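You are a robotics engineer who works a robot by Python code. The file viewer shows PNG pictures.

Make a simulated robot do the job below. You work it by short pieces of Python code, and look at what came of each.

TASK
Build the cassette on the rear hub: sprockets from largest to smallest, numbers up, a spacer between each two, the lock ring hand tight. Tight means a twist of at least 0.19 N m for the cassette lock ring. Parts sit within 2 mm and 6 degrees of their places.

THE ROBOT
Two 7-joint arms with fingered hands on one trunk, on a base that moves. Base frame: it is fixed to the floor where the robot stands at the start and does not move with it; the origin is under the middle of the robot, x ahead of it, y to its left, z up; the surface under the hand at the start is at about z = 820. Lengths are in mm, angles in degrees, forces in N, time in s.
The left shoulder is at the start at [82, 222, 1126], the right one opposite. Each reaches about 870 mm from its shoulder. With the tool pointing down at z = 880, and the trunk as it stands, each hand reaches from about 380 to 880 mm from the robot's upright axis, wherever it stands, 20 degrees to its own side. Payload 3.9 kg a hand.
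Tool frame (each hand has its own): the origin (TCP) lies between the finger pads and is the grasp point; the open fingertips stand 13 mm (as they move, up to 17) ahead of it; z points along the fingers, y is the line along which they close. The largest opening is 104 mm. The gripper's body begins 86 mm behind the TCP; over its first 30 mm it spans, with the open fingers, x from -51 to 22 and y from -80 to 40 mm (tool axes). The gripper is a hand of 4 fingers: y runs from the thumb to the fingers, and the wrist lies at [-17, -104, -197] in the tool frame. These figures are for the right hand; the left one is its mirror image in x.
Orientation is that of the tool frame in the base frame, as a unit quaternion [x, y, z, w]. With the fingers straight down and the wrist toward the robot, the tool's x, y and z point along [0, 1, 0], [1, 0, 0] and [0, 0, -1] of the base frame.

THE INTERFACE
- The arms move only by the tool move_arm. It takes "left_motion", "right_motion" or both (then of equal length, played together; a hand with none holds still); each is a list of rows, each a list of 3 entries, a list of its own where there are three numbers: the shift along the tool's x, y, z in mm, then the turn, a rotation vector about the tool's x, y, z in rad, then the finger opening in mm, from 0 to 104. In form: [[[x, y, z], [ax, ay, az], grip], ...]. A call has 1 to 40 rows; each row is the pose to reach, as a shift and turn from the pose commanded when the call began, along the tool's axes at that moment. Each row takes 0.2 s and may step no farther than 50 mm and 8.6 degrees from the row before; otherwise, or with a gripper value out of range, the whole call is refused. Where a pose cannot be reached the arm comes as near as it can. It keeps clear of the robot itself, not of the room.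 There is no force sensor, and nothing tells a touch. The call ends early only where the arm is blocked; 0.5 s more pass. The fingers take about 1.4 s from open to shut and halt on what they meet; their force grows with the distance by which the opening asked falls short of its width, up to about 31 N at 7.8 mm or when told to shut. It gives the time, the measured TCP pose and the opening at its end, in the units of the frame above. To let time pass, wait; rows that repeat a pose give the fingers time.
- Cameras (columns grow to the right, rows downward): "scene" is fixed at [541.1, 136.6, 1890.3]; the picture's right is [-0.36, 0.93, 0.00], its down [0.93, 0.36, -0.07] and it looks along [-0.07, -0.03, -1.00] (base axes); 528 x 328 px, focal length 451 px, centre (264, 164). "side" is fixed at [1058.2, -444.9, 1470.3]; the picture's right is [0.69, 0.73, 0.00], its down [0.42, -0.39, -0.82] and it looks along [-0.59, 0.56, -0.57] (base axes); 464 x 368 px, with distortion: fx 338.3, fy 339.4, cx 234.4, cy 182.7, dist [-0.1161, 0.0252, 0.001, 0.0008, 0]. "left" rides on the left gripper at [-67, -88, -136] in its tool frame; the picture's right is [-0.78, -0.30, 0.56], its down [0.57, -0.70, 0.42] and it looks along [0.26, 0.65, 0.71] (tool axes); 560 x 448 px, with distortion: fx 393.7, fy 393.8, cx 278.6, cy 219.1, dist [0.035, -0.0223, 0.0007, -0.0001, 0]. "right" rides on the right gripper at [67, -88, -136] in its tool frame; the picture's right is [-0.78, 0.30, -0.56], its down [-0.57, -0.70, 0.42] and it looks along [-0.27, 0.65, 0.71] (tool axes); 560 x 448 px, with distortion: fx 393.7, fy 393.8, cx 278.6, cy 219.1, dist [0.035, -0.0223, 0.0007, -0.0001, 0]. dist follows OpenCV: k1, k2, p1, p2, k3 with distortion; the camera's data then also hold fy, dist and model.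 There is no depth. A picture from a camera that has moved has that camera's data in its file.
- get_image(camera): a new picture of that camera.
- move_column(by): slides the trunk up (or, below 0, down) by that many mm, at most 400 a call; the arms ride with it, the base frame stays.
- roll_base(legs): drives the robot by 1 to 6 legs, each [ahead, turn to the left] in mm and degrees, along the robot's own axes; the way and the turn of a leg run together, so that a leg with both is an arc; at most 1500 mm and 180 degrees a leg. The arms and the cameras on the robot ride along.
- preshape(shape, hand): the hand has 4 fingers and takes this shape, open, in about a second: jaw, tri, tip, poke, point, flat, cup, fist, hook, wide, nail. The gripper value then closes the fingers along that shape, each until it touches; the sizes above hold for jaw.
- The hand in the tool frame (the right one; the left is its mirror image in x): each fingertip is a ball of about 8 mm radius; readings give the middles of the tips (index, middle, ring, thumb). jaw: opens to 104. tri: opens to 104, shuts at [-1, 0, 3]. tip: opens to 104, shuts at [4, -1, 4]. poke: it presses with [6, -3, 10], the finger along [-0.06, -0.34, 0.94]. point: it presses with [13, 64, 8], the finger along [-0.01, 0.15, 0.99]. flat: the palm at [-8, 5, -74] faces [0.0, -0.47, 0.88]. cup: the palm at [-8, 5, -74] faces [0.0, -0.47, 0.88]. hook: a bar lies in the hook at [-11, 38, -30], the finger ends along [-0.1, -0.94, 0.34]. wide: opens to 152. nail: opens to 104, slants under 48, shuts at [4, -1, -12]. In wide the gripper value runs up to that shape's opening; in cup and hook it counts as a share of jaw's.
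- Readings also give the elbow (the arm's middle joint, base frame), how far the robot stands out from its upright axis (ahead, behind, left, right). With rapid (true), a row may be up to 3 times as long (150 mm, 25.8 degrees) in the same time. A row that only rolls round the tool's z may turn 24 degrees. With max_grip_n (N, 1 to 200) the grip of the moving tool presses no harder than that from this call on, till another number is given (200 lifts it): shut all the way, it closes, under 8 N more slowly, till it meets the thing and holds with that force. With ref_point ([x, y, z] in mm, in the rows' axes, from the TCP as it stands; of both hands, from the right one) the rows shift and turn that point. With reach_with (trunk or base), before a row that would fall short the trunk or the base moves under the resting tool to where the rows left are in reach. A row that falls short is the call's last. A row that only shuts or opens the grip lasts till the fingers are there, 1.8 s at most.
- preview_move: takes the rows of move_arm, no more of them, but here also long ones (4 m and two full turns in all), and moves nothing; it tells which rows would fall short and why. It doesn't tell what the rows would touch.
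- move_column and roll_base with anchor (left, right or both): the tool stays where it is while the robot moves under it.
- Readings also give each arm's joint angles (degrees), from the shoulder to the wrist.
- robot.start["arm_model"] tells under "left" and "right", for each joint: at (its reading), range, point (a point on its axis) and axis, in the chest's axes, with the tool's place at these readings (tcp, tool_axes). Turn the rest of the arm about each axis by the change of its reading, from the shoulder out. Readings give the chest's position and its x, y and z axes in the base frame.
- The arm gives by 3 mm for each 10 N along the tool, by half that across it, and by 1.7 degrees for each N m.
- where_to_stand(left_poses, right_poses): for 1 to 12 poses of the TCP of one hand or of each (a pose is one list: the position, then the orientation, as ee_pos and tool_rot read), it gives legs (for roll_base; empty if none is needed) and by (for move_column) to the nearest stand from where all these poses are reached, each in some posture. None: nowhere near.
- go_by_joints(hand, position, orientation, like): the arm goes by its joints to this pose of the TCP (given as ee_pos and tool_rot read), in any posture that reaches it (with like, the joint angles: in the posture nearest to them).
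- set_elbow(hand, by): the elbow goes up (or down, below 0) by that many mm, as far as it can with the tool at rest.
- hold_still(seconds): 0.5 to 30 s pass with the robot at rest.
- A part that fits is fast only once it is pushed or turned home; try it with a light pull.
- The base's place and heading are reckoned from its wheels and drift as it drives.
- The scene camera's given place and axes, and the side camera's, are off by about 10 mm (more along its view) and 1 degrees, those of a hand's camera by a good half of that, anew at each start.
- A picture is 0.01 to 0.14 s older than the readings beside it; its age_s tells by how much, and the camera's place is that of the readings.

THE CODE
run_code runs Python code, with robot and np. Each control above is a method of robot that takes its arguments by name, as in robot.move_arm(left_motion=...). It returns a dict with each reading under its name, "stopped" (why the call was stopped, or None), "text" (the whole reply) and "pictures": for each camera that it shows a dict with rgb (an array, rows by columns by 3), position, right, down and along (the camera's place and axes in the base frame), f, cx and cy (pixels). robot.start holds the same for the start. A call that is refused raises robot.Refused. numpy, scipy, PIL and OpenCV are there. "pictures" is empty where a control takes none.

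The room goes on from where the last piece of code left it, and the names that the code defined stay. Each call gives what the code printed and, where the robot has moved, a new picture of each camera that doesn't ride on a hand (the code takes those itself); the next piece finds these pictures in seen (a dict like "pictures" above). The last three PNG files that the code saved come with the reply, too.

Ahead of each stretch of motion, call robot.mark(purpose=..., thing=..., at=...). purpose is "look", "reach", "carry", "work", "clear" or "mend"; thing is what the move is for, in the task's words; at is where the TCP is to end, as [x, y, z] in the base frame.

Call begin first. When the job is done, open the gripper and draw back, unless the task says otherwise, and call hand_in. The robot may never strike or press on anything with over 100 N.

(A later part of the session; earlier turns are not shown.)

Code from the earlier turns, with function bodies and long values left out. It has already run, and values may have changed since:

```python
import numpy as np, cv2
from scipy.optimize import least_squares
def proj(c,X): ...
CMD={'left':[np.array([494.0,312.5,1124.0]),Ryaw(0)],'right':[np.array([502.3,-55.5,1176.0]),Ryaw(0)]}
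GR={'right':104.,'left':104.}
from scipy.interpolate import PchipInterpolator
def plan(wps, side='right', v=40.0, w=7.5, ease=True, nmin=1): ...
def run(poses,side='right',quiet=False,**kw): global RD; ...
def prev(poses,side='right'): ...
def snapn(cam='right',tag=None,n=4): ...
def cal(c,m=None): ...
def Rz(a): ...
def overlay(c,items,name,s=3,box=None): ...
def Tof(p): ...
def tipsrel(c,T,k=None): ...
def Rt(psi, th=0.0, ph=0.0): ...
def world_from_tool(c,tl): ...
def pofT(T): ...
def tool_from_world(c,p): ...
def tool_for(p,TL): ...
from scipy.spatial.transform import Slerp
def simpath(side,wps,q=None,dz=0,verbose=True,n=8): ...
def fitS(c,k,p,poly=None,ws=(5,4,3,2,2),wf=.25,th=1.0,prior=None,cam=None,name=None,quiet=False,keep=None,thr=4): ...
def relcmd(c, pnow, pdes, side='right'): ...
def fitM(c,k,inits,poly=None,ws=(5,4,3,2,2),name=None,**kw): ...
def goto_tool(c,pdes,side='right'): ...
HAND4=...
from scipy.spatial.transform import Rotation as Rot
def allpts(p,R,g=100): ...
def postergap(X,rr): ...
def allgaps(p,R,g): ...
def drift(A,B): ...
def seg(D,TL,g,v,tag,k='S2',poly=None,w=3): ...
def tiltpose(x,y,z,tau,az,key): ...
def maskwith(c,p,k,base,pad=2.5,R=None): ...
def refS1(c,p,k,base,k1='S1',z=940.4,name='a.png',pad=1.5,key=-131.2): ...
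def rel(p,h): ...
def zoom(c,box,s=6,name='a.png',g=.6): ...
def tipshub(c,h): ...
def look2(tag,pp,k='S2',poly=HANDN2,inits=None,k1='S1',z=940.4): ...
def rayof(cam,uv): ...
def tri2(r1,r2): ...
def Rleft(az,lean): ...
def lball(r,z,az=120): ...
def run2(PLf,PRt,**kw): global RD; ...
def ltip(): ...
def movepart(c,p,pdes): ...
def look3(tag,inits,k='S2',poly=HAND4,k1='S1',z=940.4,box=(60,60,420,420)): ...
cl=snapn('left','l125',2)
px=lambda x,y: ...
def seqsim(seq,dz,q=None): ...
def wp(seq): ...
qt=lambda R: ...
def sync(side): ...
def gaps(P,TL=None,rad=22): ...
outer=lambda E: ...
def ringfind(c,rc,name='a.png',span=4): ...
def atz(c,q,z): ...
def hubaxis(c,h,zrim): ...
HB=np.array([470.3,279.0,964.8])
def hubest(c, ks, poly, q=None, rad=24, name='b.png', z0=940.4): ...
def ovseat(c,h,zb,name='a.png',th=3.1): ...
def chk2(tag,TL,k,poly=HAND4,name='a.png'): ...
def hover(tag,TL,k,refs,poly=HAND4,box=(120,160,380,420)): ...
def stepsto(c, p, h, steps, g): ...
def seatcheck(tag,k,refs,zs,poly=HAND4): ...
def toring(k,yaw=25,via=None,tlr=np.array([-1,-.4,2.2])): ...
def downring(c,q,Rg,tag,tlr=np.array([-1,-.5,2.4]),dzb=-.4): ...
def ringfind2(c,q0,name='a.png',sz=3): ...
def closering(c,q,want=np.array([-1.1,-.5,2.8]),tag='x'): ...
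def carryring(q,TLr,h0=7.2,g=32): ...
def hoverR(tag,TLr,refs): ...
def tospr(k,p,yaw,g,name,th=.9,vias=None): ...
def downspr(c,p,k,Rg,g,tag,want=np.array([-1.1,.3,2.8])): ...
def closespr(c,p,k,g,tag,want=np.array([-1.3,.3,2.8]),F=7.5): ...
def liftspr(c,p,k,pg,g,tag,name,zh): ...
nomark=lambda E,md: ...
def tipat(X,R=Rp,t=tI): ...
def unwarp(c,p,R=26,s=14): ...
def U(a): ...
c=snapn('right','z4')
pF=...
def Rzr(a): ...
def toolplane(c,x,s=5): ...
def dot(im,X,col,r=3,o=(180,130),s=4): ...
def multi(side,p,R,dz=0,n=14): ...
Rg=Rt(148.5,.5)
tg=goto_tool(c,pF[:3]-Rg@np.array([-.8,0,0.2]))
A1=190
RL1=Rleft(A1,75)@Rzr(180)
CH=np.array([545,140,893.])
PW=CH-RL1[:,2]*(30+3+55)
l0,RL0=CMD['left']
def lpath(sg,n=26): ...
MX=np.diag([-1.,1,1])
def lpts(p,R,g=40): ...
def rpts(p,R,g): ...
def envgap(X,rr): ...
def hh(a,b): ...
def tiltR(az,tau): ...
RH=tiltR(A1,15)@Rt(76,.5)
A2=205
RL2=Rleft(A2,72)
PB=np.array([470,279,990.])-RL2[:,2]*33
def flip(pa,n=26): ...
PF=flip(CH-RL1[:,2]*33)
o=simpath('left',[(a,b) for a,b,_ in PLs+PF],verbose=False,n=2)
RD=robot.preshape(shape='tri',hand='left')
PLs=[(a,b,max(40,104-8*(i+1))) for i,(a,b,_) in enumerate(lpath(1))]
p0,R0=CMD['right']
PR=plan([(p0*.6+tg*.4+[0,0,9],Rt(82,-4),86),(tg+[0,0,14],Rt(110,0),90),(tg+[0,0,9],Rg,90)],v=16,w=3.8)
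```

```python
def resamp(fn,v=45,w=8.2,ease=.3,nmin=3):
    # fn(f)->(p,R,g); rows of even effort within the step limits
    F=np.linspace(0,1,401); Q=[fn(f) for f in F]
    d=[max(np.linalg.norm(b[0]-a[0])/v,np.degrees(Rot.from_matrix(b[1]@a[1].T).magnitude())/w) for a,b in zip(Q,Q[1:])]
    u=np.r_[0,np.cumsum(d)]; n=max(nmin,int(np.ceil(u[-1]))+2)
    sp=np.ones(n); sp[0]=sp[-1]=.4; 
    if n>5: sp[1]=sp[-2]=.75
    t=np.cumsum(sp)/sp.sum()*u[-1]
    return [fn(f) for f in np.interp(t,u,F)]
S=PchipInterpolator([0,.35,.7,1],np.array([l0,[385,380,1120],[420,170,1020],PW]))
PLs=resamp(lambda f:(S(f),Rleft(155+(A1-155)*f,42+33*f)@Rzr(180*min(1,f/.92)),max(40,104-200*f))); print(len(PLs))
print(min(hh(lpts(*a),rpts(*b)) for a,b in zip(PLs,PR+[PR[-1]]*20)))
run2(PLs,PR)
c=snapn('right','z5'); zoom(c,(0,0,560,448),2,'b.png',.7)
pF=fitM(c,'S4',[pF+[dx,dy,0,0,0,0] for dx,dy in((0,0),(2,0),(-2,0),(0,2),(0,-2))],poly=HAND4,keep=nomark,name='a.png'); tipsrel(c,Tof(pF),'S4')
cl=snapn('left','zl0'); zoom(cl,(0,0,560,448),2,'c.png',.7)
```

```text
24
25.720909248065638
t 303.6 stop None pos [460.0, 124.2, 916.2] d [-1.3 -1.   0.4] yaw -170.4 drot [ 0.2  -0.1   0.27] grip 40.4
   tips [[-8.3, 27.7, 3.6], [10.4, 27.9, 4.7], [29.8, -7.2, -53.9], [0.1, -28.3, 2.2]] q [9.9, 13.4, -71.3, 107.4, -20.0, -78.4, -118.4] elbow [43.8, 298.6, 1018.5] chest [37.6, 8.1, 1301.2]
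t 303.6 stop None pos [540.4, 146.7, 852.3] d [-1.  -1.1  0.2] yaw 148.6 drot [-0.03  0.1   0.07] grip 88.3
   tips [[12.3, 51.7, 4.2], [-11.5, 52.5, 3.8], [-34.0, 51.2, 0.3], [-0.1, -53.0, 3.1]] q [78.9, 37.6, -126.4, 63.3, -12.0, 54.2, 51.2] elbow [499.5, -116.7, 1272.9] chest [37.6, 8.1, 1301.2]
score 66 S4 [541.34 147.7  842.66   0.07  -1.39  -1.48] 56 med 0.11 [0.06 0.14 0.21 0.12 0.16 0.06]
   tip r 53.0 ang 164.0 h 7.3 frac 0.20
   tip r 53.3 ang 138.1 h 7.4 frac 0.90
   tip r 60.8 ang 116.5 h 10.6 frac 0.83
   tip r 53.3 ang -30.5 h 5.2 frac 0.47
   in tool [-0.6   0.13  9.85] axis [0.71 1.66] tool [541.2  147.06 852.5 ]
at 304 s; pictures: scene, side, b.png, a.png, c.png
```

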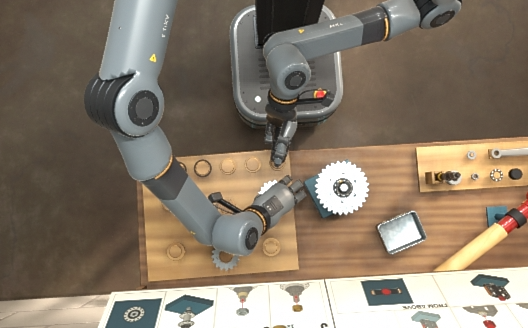

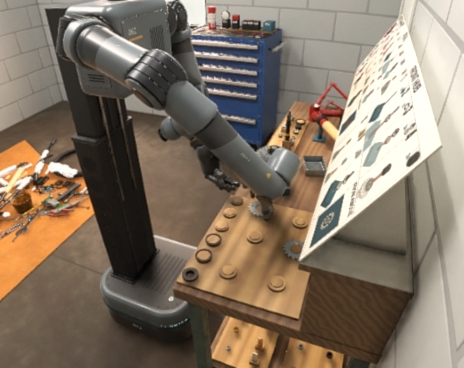

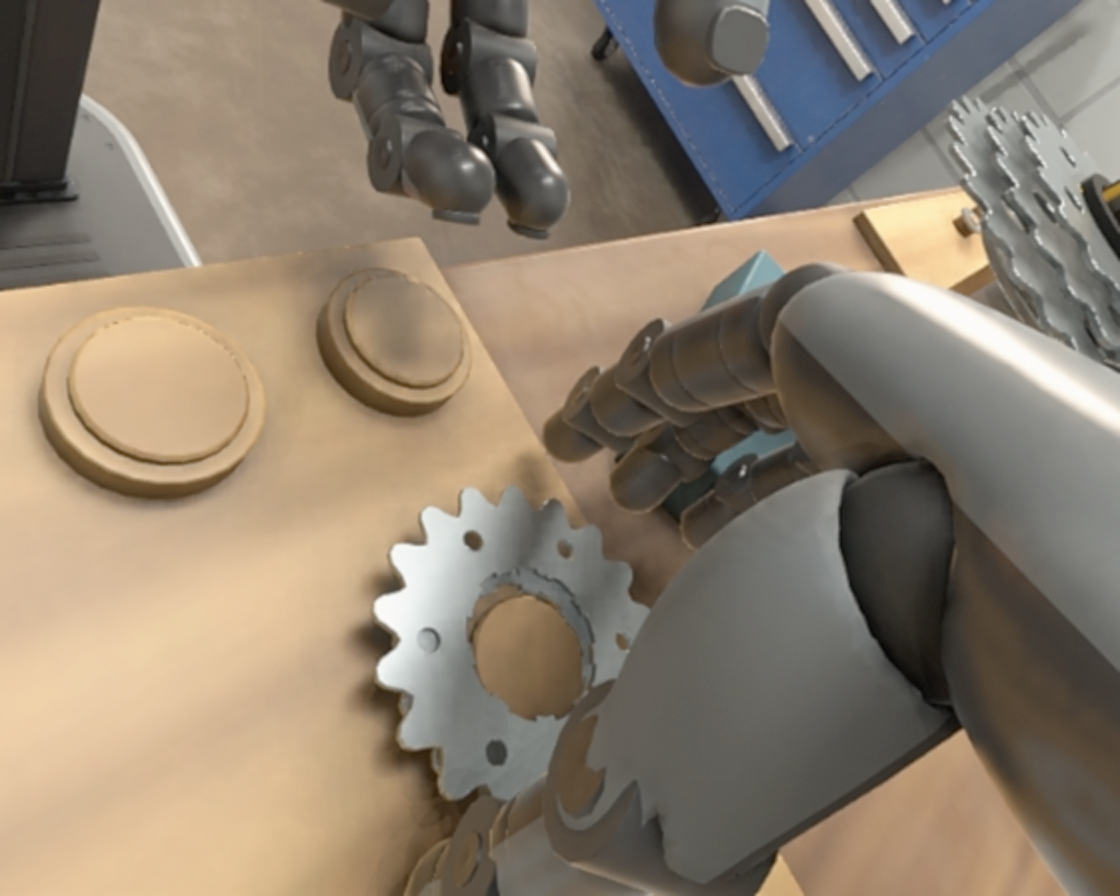

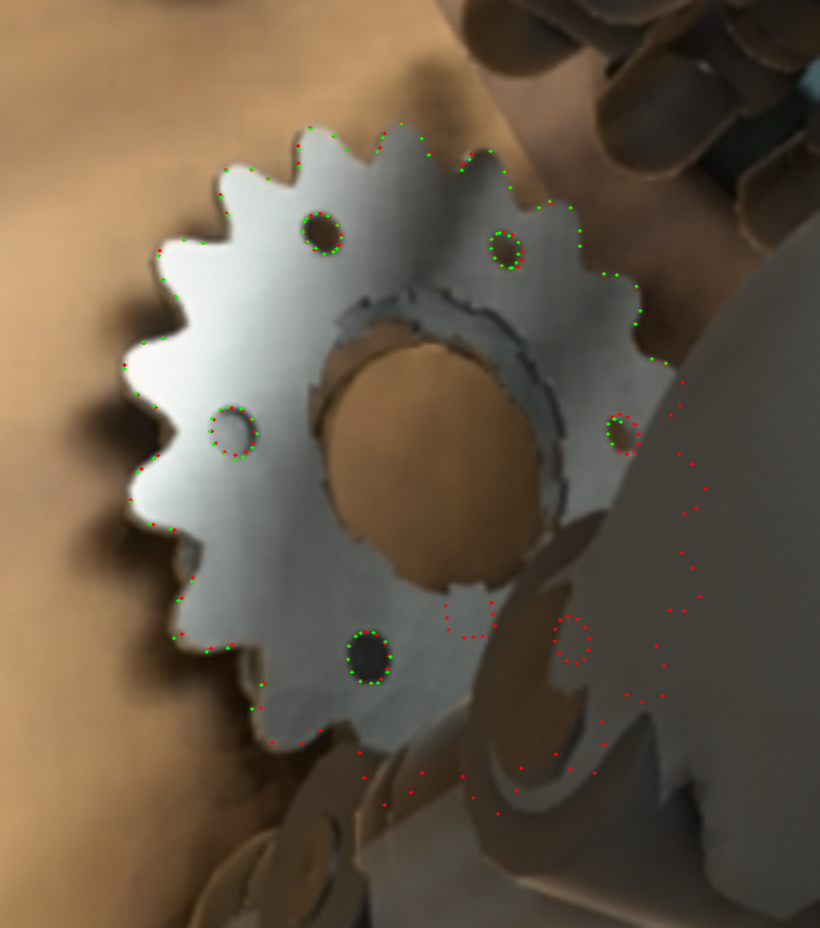

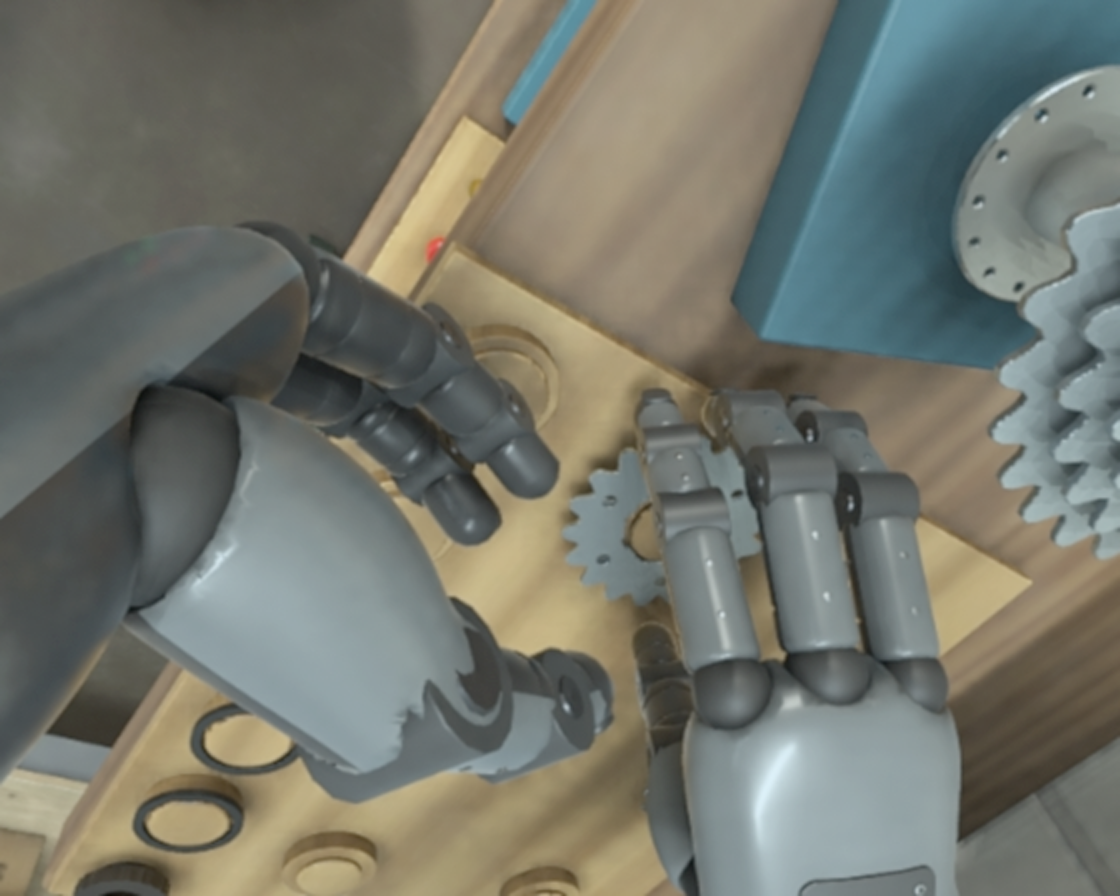

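```python
p0,R0=CMD['right']; Rg=Rt(148.5,.2); t1=p0+[0,0,-10.1]
run([(p0+[0,0,-5],Rg,88),(p0+[0,0,-8.5],Rg,85),(t1,Rg,82)])
c=snapn('right','z6')
pF=fitS(c,'S4',pF,poly=HAND4,keep=nomark,name='a.png'); tipsrel(c,Tof(pF),'S4')
```

```text
t 304.7 stop None pos [541.7, 148.3, 842.5] d [0.3 0.5 0.5] yaw 148.4 drot [ 0.08  0.2  -0.09] grip 79.3
   tips [[10.8, 44.9, 4.3], [-11.8, 48.5, 3.5], [-33.4, 48.5, 0.1], [-0.6, -44.0, 4.9]] q [77.6, 36.2, -126.4, 61.1, -11.6, 54.4, 50.6] elbow [495.3, -114.5, 1264.5] chest [37.5, 8.0, 1301.3]
S4 [540.7  149.68 841.04  -0.62  -1.28  -1.18] 46 med 0.15 [0.08 0.15 0.22 0.13 0.17 0.07]
   tip r 44.6 ang 163.3 h -3.3 frac 0.16
   tip r 48.5 ang 135.3 h -2.5 frac 0.76
   tip r 57.7 ang 113.9 h 0.8 frac 0.70
   tip r 45.5 ang -29.3 h -6.9 frac 0.53
   in tool [ 0.26  1.67 -0.5 ] axis [0.28 1.91] tool [542.25 149.03 840.52]
at 305 s; pictures: scene, side, a.png
```

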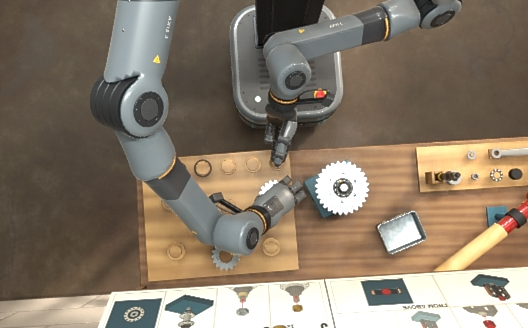

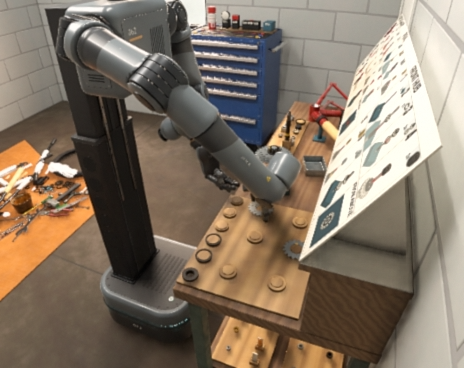

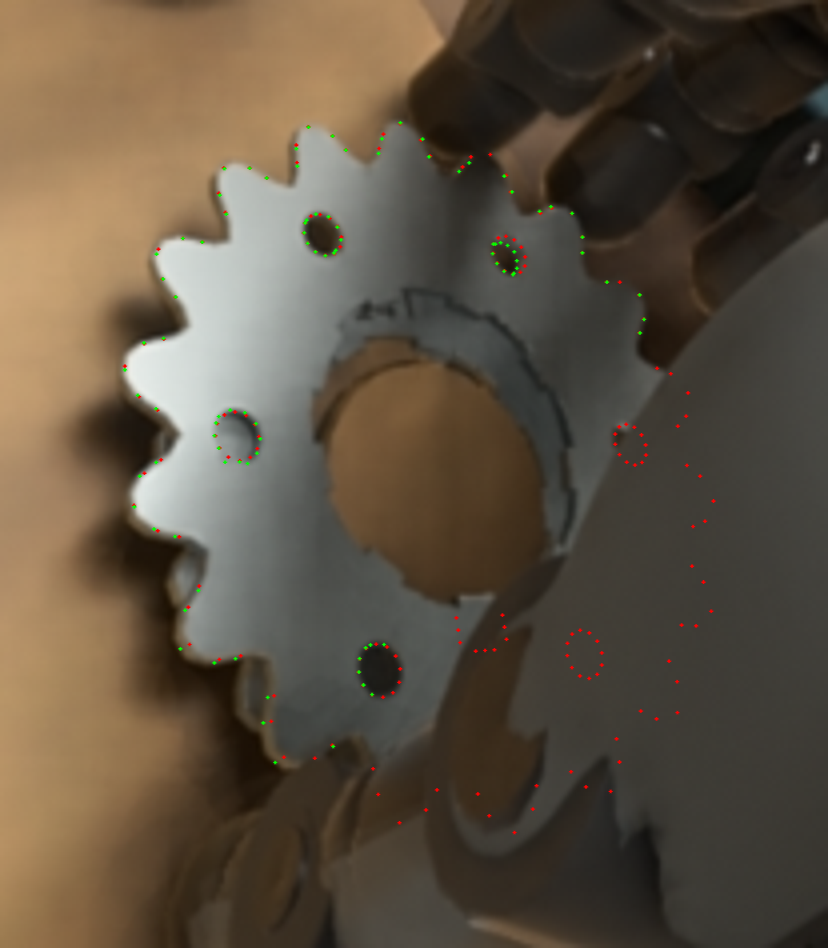

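```python
p0,R0=CMD['right']
run([(p0+[0,0,.3],R0,72),(p0+[0,0,.3],R0,62)],max_grip_n=15)
c=snapn('right','z7')
pF=fitS(c,'S4',pF,poly=HAND4,keep=nomark,name='a.png'); tipsrel(c,Tof(pF),'S4')
```

```text
t 306.1 stop None pos [542.6, 146.6, 841.5] d [ 1.2 -1.2 -0.8] yaw 148.4 drot [-0.02  0.14 -0.09] grip 63.7
   tips [[9.9, 37.5, 3.6], [-10.9, 41.6, 3.4], [-32.7, 35.9, 0.0], [1.0, -37.6, 2.4]] q [77.8, 36.3, -126.4, 61.5, -11.8, 54.1, 50.8] elbow [497.5, -114.3, 1266.1] chest [37.8, 7.9, 1301.2]
S4 [545.08 139.84 855.47  -5.59  -8.55  -2.25] 20 med 0.35 [0.26 0.55 0.79 0.38 0.38 0.11]
   tip r 46.8 ang 156.6 h -9.5 frac 0.83
   tip r 53.0 ang 133.1 h -8.5 frac 0.66
   tip r 58.2 ang 110.2 h -6.1 frac 0.51
   tip r 27.9 ang -20.7 h -22.0 frac 0.96
   in tool [  5.08  -6.51 -14.22] axis [-0.24 10.44] tool [542.11 147.6  841.28]
at 306 s; pictures: scene, side, a.png
```

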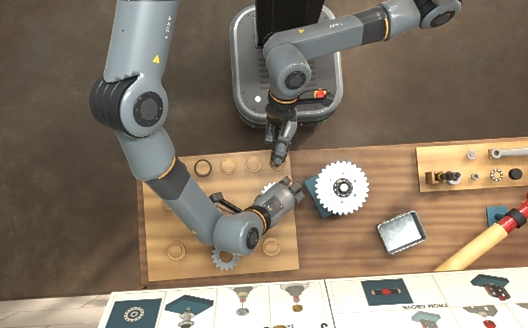

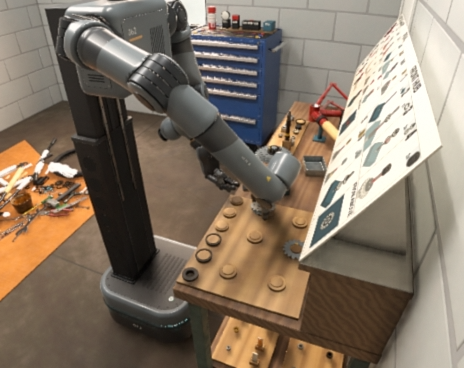

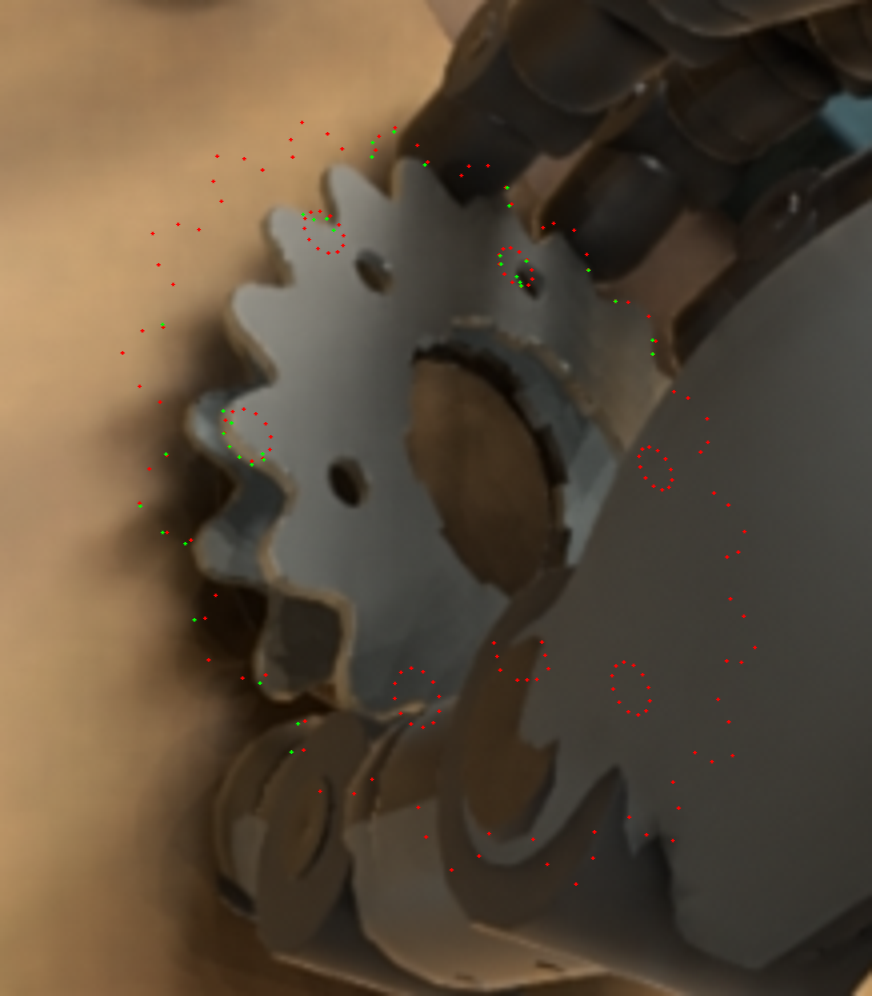

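```python
ini=[tiltpose(541+dx,148+dy,z,t,az,-1.5) for z in (848,852) for t in (14,22) for az in (70,100,130) for dx,dy in((0,0),(-3,2),(0,4))]
pG=fitM(c,'S4',ini,poly=HAND4,keep=nomark,name='a.png',ws=(8,6,4,3,2)); tipsrel(c,Tof(pG),'S4')
zoom(c,(100,100,420,448),3,'b.png',.55)
cl=snapn('left','zl1'); zoom(cl,(220,150,440,380),4,'c.png',.7)
```

```text
score 26 S4 [536.89 156.14 833.04 -21.25   5.92  -4.86] 25 med 0.44 [0.15 0.33 0.4  0.15 0.25 0.14]
   tip r 32.3 ang -177.4 h 2.2 frac 0.13
   tip r 32.1 ang 147.1 h 10.3 frac 0.36
   tip r 34.1 ang 111.6 h 20.7 frac 0.58
   tip r 47.1 ang -34.4 h -1.6 frac 0.28
   in tool [-4.56  8.87  8.28] axis [-20.64   6.18] tool [542.11 147.6  841.28]
at 306 s; pictures: a.png, b.png, c.png
```

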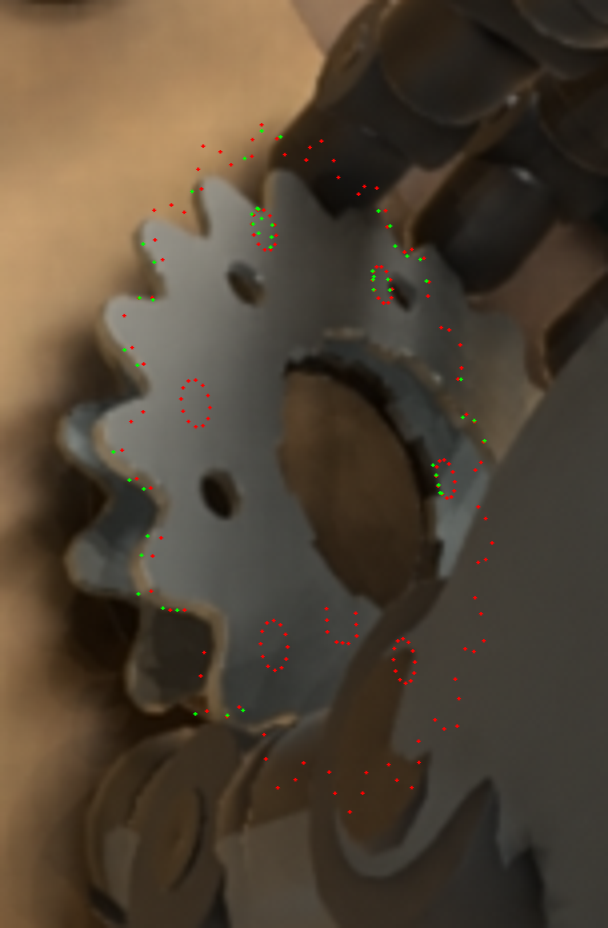

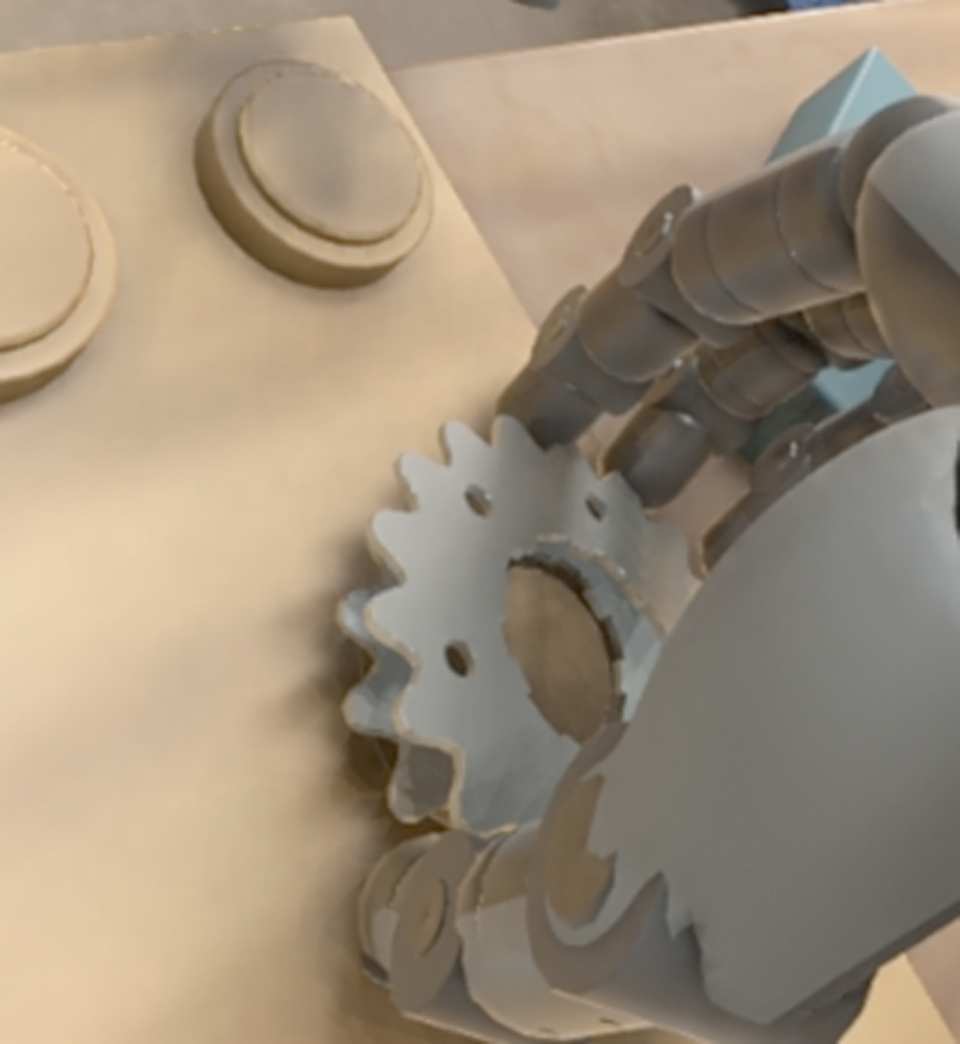

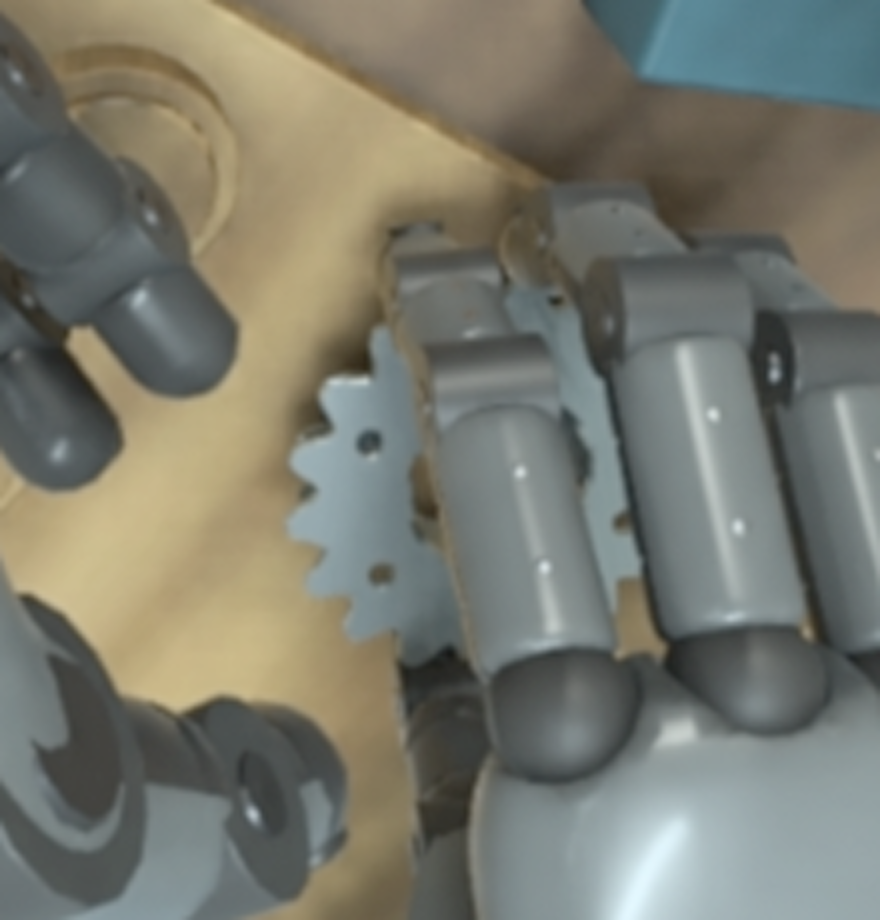

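```python
def pnp(c,uv,pol_,p0):
    X=np.array([[r*np.cos(np.radians(a)),r*np.sin(np.radians(a)),0] for r,a in pol_]); cam=cal(c)
    def f(q): o,R=Tof(q); return (proj(cam,o+X@R.T)-uv).ravel()
    s=least_squares(f,p0); print('pnp',s.x.round(1),'rms',np.sqrt(np.mean(s.fun**2)).round(2)); return s.x
uv=np.array([(478,500),(596,506),(458,657),(505,417),(450,423),(403,457),(376,518),(367,610)])/3+[100,100]-.33
q=pnp(c,uv,[(26.25,210),(26.25,150),(26.25,270)]+[(38.37,a) for a in (180,200,220,240,260)],tiltpose(541,148,848,18,80,-1.5))
pG=fitS(c,'S4',q,poly=HAND4,keep=nomark,name='a.png',ws=(3,2,2)); tipsrel(c,Tof(pG),'S4')
```

```text
pnp [544.2 153.4 846.8  -8.6  -9.7   5.4] rms 0.52
S4 [544.85 152.31 848.43  -9.6   -9.63   5.65] 39 med 0.10 [0.15 0.29 0.43 0.14 0.19 0.08]
   tip r 41.7 ang 163.9 h -2.5 frac 0.19
   tip r 43.1 ang 135.2 h -0.3 frac 0.76
   tip r 45.4 ang 105.8 h 2.9 frac 0.29
   tip r 34.9 ang -46.5 h -18.5 frac 0.67
   in tool [-5.44  0.17 -7.16] axis [-3.06 13.39] tool [542.11 147.6  841.28]
at 306 s; pictures: a.png
```

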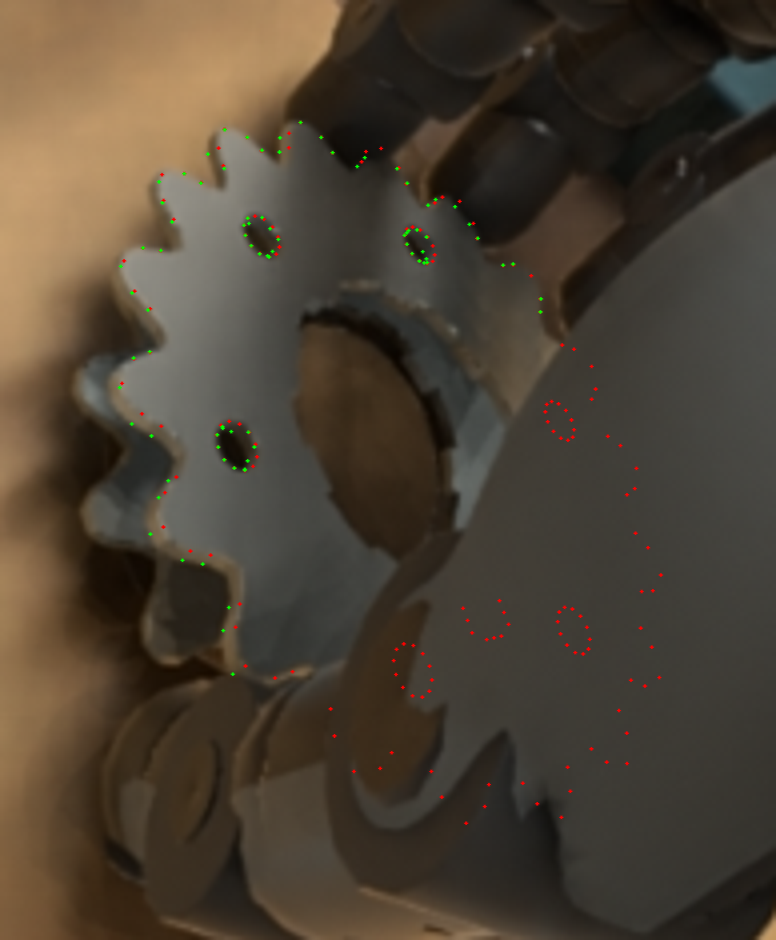

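```python
TL=tool_from_world(c,pG); p0,R0=CMD['right']
run([(p0+[0,0,dz],R0,62) for dz in (1,3,5.5)])
def chkF(tag,TL,name='a.png',poly=HAND4):
    c=snapn('right',tag,3); p=fitS(c,'S4',world_from_tool(c,TL),poly=poly,keep=nomark,ws=(6,4,3,2,2),name=name); tipsrel(c,Tof(p),'S4'); T2=tool_from_world(c,p); print('   drift',np.round(drift(TL,T2),2)); return c,p,T2
c,pG,TL2=chkF('z8',TL)
```

```text
t 307.2 stop None pos [540.7, 148.0, 846.8] d [-0.7  0.2 -1. ] yaw 148.4 drot [-0.02  0.14 -0.09] grip 63.6
   tips [[9.9, 37.5, 3.6], [-10.9, 41.6, 3.4], [-31.4, 33.7, -0.3], [0.3, -39.2, 3.1]] q [78.4, 36.8, -126.4, 62.4, -12.1, 54.0, 51.2] elbow [498.9, -115.6, 1268.8] chest [37.8, 8.1, 1301.2]
S4 [545.21 152.81 854.36 -11.29  -8.52   4.98] 37 med 0.08 [0.17 0.32 0.45 0.15 0.2  0.1 ]
   tip r 43.0 ang 162.9 h -3.3 frac 0.14
   tip r 44.8 ang 135.3 h -0.2 frac 0.77
   tip r 44.3 ang 106.8 h 3.3 frac 0.34
   tip r 34.4 ang -43.1 h -19.9 frac 0.84
   in tool [-5.06 -1.34 -7.79] axis [-5.13 13.44] tool [541.37 149.23 846.57]
   drift [1.68 2.12]
at 307 s; pictures: scene, side, a.png
```

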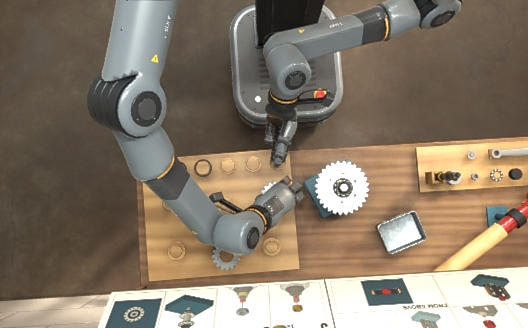

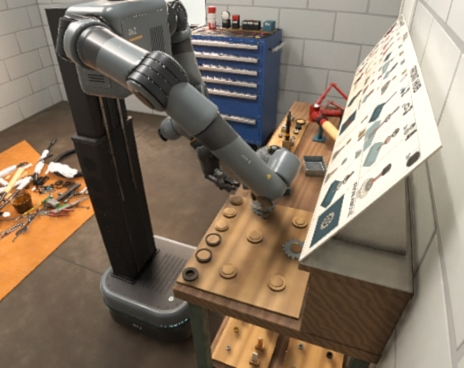

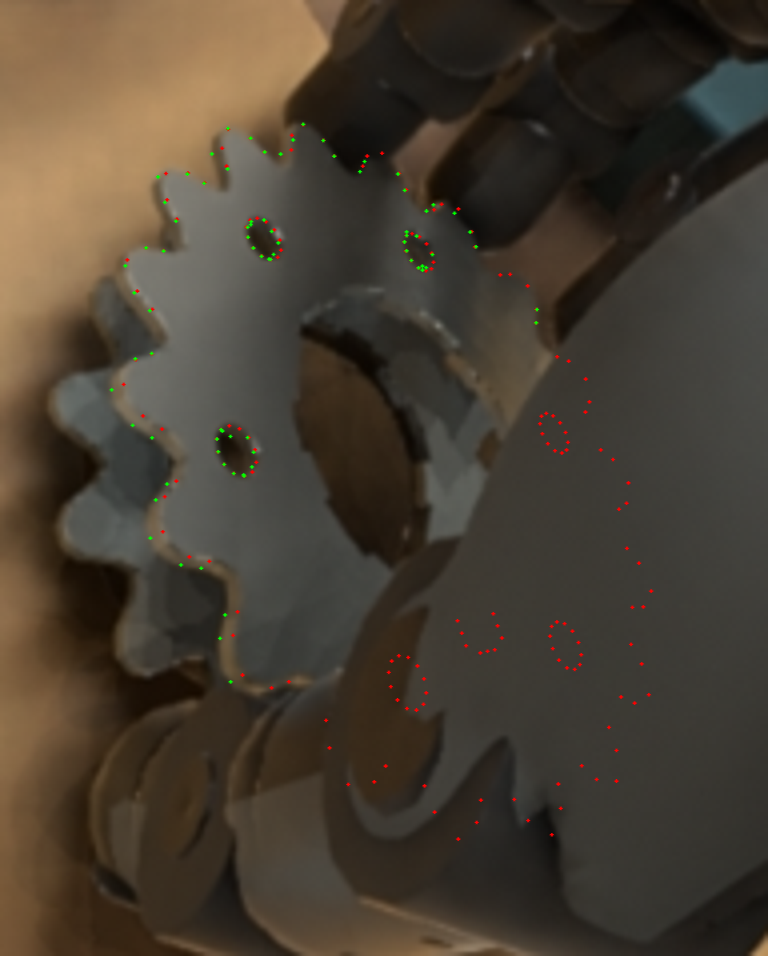

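```python
def rpts2(p,R,tips):
    t=np.array(tips); X=[];rr=[]
    for i,(a) in enumerate(t):
        if i<3: ch=[a,a+[0,5,-18],a+[1,13,-42],[a[0]*1.1,42,-85]]; r=[8,9.5,10.5,12]
        else: ch=[a,a+[0,-4,-21],a+[0,-3,-45],[5,-30,-80]]; r=[8.5,11,14,20]
        for j in range(3):
            f=np.linspace(0,1,5)[:,None]; X.append(np.array(ch[j])*(1-f)+np.array(ch[j+1])*f); rr.append(r[j]*(1-f[:,0])+r[j+1]*f[:,0])
    X0,r0=rpts(np.zeros(3),np.eye(3),60); X=np.vstack(X+[X0[-20:]]); rr=np.concatenate(rr+[r0[-20:]])
    return p+X@R.T,rr
def lpts2(p,R,g):
    y=g/2+8; s=np.radians(31-g*.27); st=np.radians(24-g*.3); X=[];rr=[]
    chs=[([np.array([x,y,3.6]),np.array([x,y+18*np.sin(s),3.6-18*np.cos(s)]),np.array([x*1.15,y+43*np.sin(s-.1),3.6-43*np.cos(s-.1)]),np.array([x*1.3,42,-85])],[8,9.5,10.5,12]) for x in(8,-10.4)]
    chs.append(([np.array([0,-y,3]),np.array([0,-y-21*np.sin(st),3-21*np.cos(st)]),np.array([2,-y-42*np.sin(st),-40]),np.array([5,-30,-80])],[8.5,11,14,20]))
    chs.append(([np.array([-30,-7,-54]),np.array([-31,8,-42]),np.array([-33,32,-42]),np.array([-35,42,-85])],[8,9.5,10.5,12]))
    for ch,r in chs:
        for j in range(3):
            f=np.linspace(0,1,5)[:,None]; X.append(ch[j]*(1-f)+ch[j+1]*f); rr.append(r[j]*(1-f[:,0])+r[j+1]*f[:,0])
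    X0,r0=rpts(np.zeros(3),np.eye(3),60); X=np.vstack(X+[X0[-20:]]); rr=np.concatenate(rr+[r0[-20:]])
    return p+(X@MX)@R.T,rr
tipsR=RD['right_fingertips']
def hopose(C,tau,rot): return pofT((np.array(C,float),tiltR(190,tau)@Rz(rot)))
def lpinch(p,ang=238,rad=28,app=257):
    # left tool pose for a thumb-up pinch at plate angle ang, approaching from plate angle app
    o,R=Tof(p); z=-R@U(app); y=-R[:,2]; Rl=np.c_[np.cross(y,z),y,z]
    return o+R@(U(ang)*rad+[0,0,-.93])-Rl@np.array([.5,0,3.3]),Rl
for tau,z in ((20,875),(25,872),(30,872)):
    pH=hopose([545,143,z],tau,-67); tH,RH=tool_for(pH,TL2); pl,Rl=lpinch(pH)
    a=rpts2(tH,RH,tipsR); 
    print(tau,z,'right low',(a[0][:,2]-a[1]).min().round(1),'poster',postergap(*a).round(),'env',envgap(*a).round())
    for g in (30,16,2):
        b=lpts2(pl,Rl,g); print('   left g',g,'low',(b[0][:,2]-b[1]).min().round(1),'env',envgap(*b).round(),'hh',hh(a,b).round(1))
    simpath('right',[(tH,RH)],n=30); simpath('left',[(pl,Rl)])
```

```text
20 875 right low 853.7 poster 111.0 env [ 54.  72.  13. 328.]
   left g 30 low 851.1 env [ 55.  72.  10. 266.] hh 14.1
   left g 16 low 856.4 env [ 55.  72.  15. 266.] hh 14.0
   left g 2 low 858.1 env [ 55.  72.  17. 266.] hh 15.0
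  q [  65.   61. -110.   98.    9.    4.   81.] err 0.0 elbow [ 484. -245. 1266.] wrist [ 565.   13. 1046.] n 517
  q [  16.   10.  -65.   97.   -9.  -75. -123.] err 0.0 elbow [  84.  297. 1027.] wrist [ 372.  105. 1050.] n 381
25 872 right low 850.7 poster 108.0 env [ 57.  73.  10. 329.]
   left g 30 low 852.5 env [ 57.  69.  12. 267.] hh 14.1
   left g 16 low 857.7 env [ 57.  69.  17. 267.] hh 14.0
   left g 2 low 862.0 env [ 57.  69.  21. 267.] hh 15.0
  q [  69.   59. -115.   94.   10.   10.   86.] err 0.0 elbow [ 490. -229. 1274.] wrist [ 579.   16. 1042.] n 531
  q [  18.    8.  -63.   96.   -4.  -79. -126.] err 0.0 elbow [  94.  291. 1029.] wrist [ 387.  108. 1061.] n 396
30 872 right low 847.6 poster 104.0 env [ 59.  73.   7. 330.]
   left g 30 low 856.4 env [ 57.  69.  15. 269.] hh 14.1
   left g 16 low 862.0 env [ 57.  69.  21. 269.] hh 14.0
   left g 2 low 866.8 env [ 57.  69.  26. 269.] hh 15.0
  q [  73.   56. -119.   91.   11.   16.   91.] err 0.0 elbow [ 495. -214. 1281.] wrist [ 594.   19. 1041.] n 545
  q [  19.    6.  -60.   96.    1.  -84. -129.] err 0.0 elbow [ 106.  284. 1031.] wrist [ 404.  111. 1075.] n 413
at 307 s; pictures: none, as the robot has not moved
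```

```python
pH=hopose([545,143,869],25,-67); pe,Re=relcmd(c,pG,pH); p0,R0=CMD['right']
sl=Slerp([0,1],Rot.from_matrix([R0,Re])); c0=p0+R0@TL2[0]; c1=pe+Re@TL2[0]
def fn(f):
    g=np.clip((f-.1)/.9,0,1); R=sl(g).as_matrix(); zf=np.interp(f,[0,.12,.3,1],[0,.5,.7,1]); cc=c0+(c1-c0)*np.array([g,g,zf]); return (cc-R@TL2[0],R,62)
P=resamp(fn,v=4,w=5.5); print(len(P))
lw=lpts2(*CMD['left'],40)
print([(round(float((a[0][:,2]-a[1]).min())),round(float(hh(a,lw)))) for a in [rpts2(x[0],x[1],tipsR) for x in P]])
print(prev(P)[:100])
run(P)
c,pG,TL3=chkF('z9',TL2); zoom(c,(0,0,560,448),2,'b.png',.7)
cl=snapn('left','zl2'); zoom(cl,(0,0,560,448),2,'c.png',.7)
```

```text
18
[(838, 24), (840, 24), (843, 26), (844, 30), (844, 35), (845, 40), (845, 44), (845, 49), (846, 53), (846, 57), (847, 58), (847, 57), (848, 56), (848, 55), (849, 53), (849, 52), (849, 51), (849, 51)]
every row is in reach
right fingertips at the last pose, as now bent (base frame): [[539.0, 184.0, 8
t 311.3 stop None pos [539.9, 144.5, 863.8] d [ 1.3 -0.6 -0.6] yaw 73.8 drot [ 0.05  0.16 -0.01] grip 61.1
   tips [[9.9, 37.5, 3.6], [-10.4, 39.4, 4.6], [-32.2, 33.1, 0.2], [-1.2, -40.7, 1.6]] q [69.0, 58.7, -115.0, 93.7, 8.7, 10.2, 86.7] elbow [488.9, -228.4, 1272.3] chest [37.8, 8.1, 1301.2]
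S4 [552.67 152.07 860.29  -8.89  14.71 -69.04] 17 med 0.58 [0.28 0.64 0.95 0.4  0.39 0.21]
   tip r 34.9 ang -177.0 h 8.0 frac 0.15
   tip r 30.2 ang 147.6 h 5.6 frac 0.38
   tip r 31.3 ang 103.5 h 6.0 frac 0.18
   tip r 49.2 ang -47.1 h -12.1 frac 0.65
   in tool [-11.51   8.86   1.77] axis [ 5.52 15.33] tool [540.14 146.18 865.  ]
   drift [15.39 11.43]
at 311 s; pictures: scene, side, a.png, b.png, c.png
```

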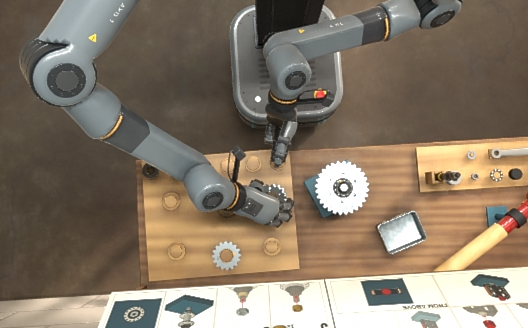

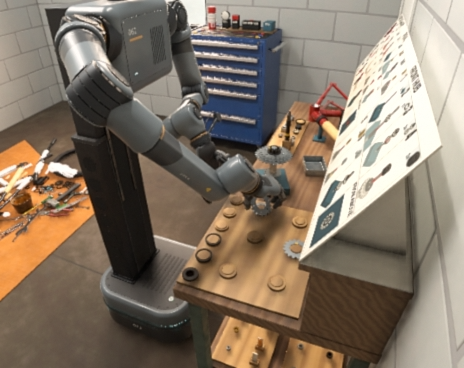

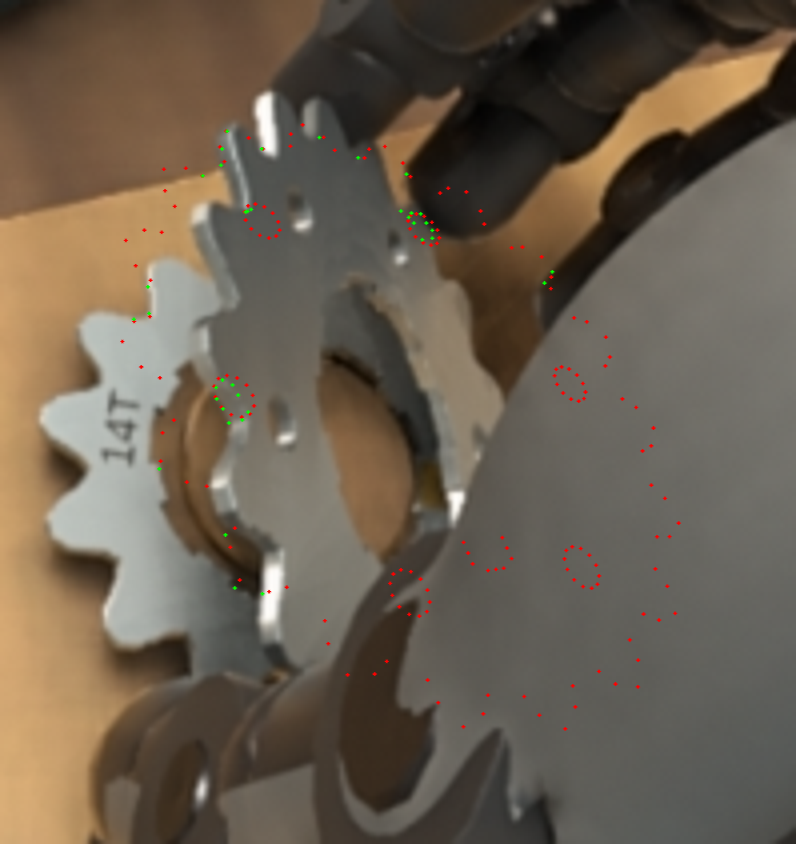

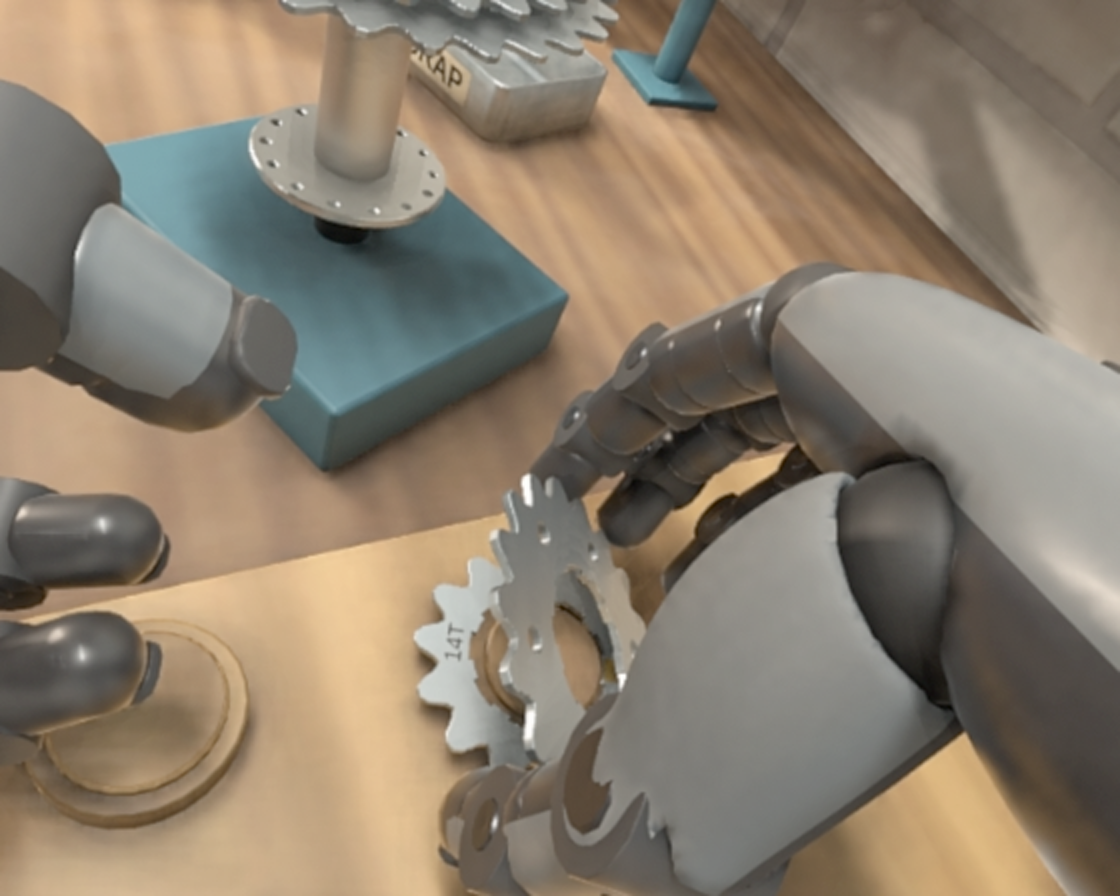

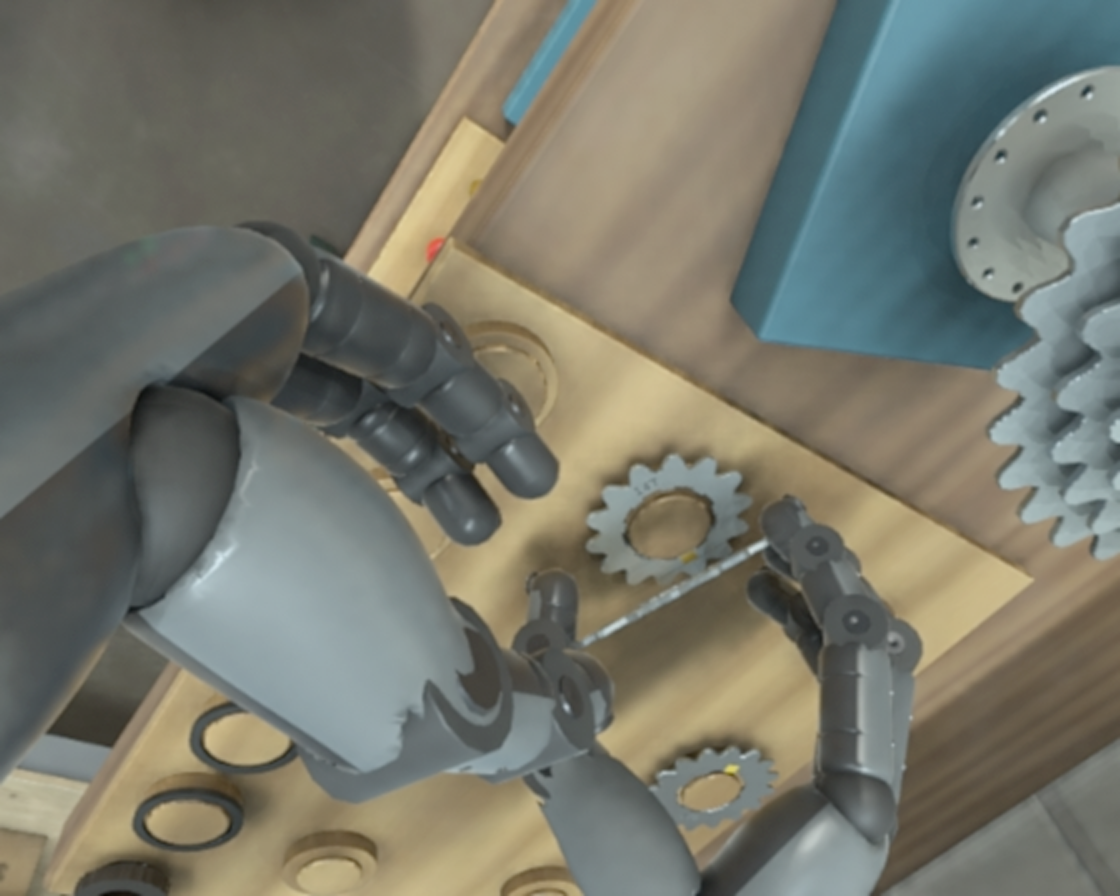

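```python
uv=np.array([(298,207),(397,243),(282,417),(316,100),(272,95),(234,128),(206,207),(205,325),(226,480)])/4+[197,214.6]-.375
q=pnp(c,uv,[(26.25,210),(26.25,150),(26.25,270)]+[(38.37,a) for a in (180,200,220,240,260,280)],hopose([545,143,869],42,-67))
pG=fitS(c,'S4',q,poly=HAND4,keep=nomark,name='a.png',ws=(3,2,2)); tipsrel(c,Tof(pG),'S4')
o,R=Tof(pG); print('normal',R[:,2].round(3),'tilt',np.degrees(np.arccos(R[2,2])).round(1),'high az',np.degrees(np.arctan2(-R[1,2],-R[0,2])).round(1)%360,'low z',(o[2]-38.4*np.sqrt(1-R[2,2]**2)).round(1))
rim=o+np.array([U(a)*38.4 for a in range(0,360,20)])@R.T
cl2=dict(cl); overlay(cl2,[(proj(cl,rim),(255,0,0))],'b.png',6,(250,220,420,360))
```

```text
pnp [547.9 144.2 864.7  -3.1  42.2 -68. ] rms 0.68
S4 [547.91 143.97 864.79  -2.11  42.83 -67.75] 40 med 0.22 [0.2  0.4  0.65 0.19 0.12 0.1 ]
   tip r 41.8 ang 167.8 h -2.4 frac 0.39
   tip r 39.7 ang 141.1 h 5.2 frac 0.05
   tip r 38.0 ang 110.7 h 16.0 frac 0.53
   tip r 38.0 ang -38.1 h -16.5 frac 0.10
   in tool [-7.76  0.02 -2.27] axis [-22.54  14.83] tool [540.14 146.18 865.  ]
normal [0.68  0.033 0.733] tilt 42.9 high az 182.8 low z 838.7
at 311 s; pictures: a.png, b.png
```

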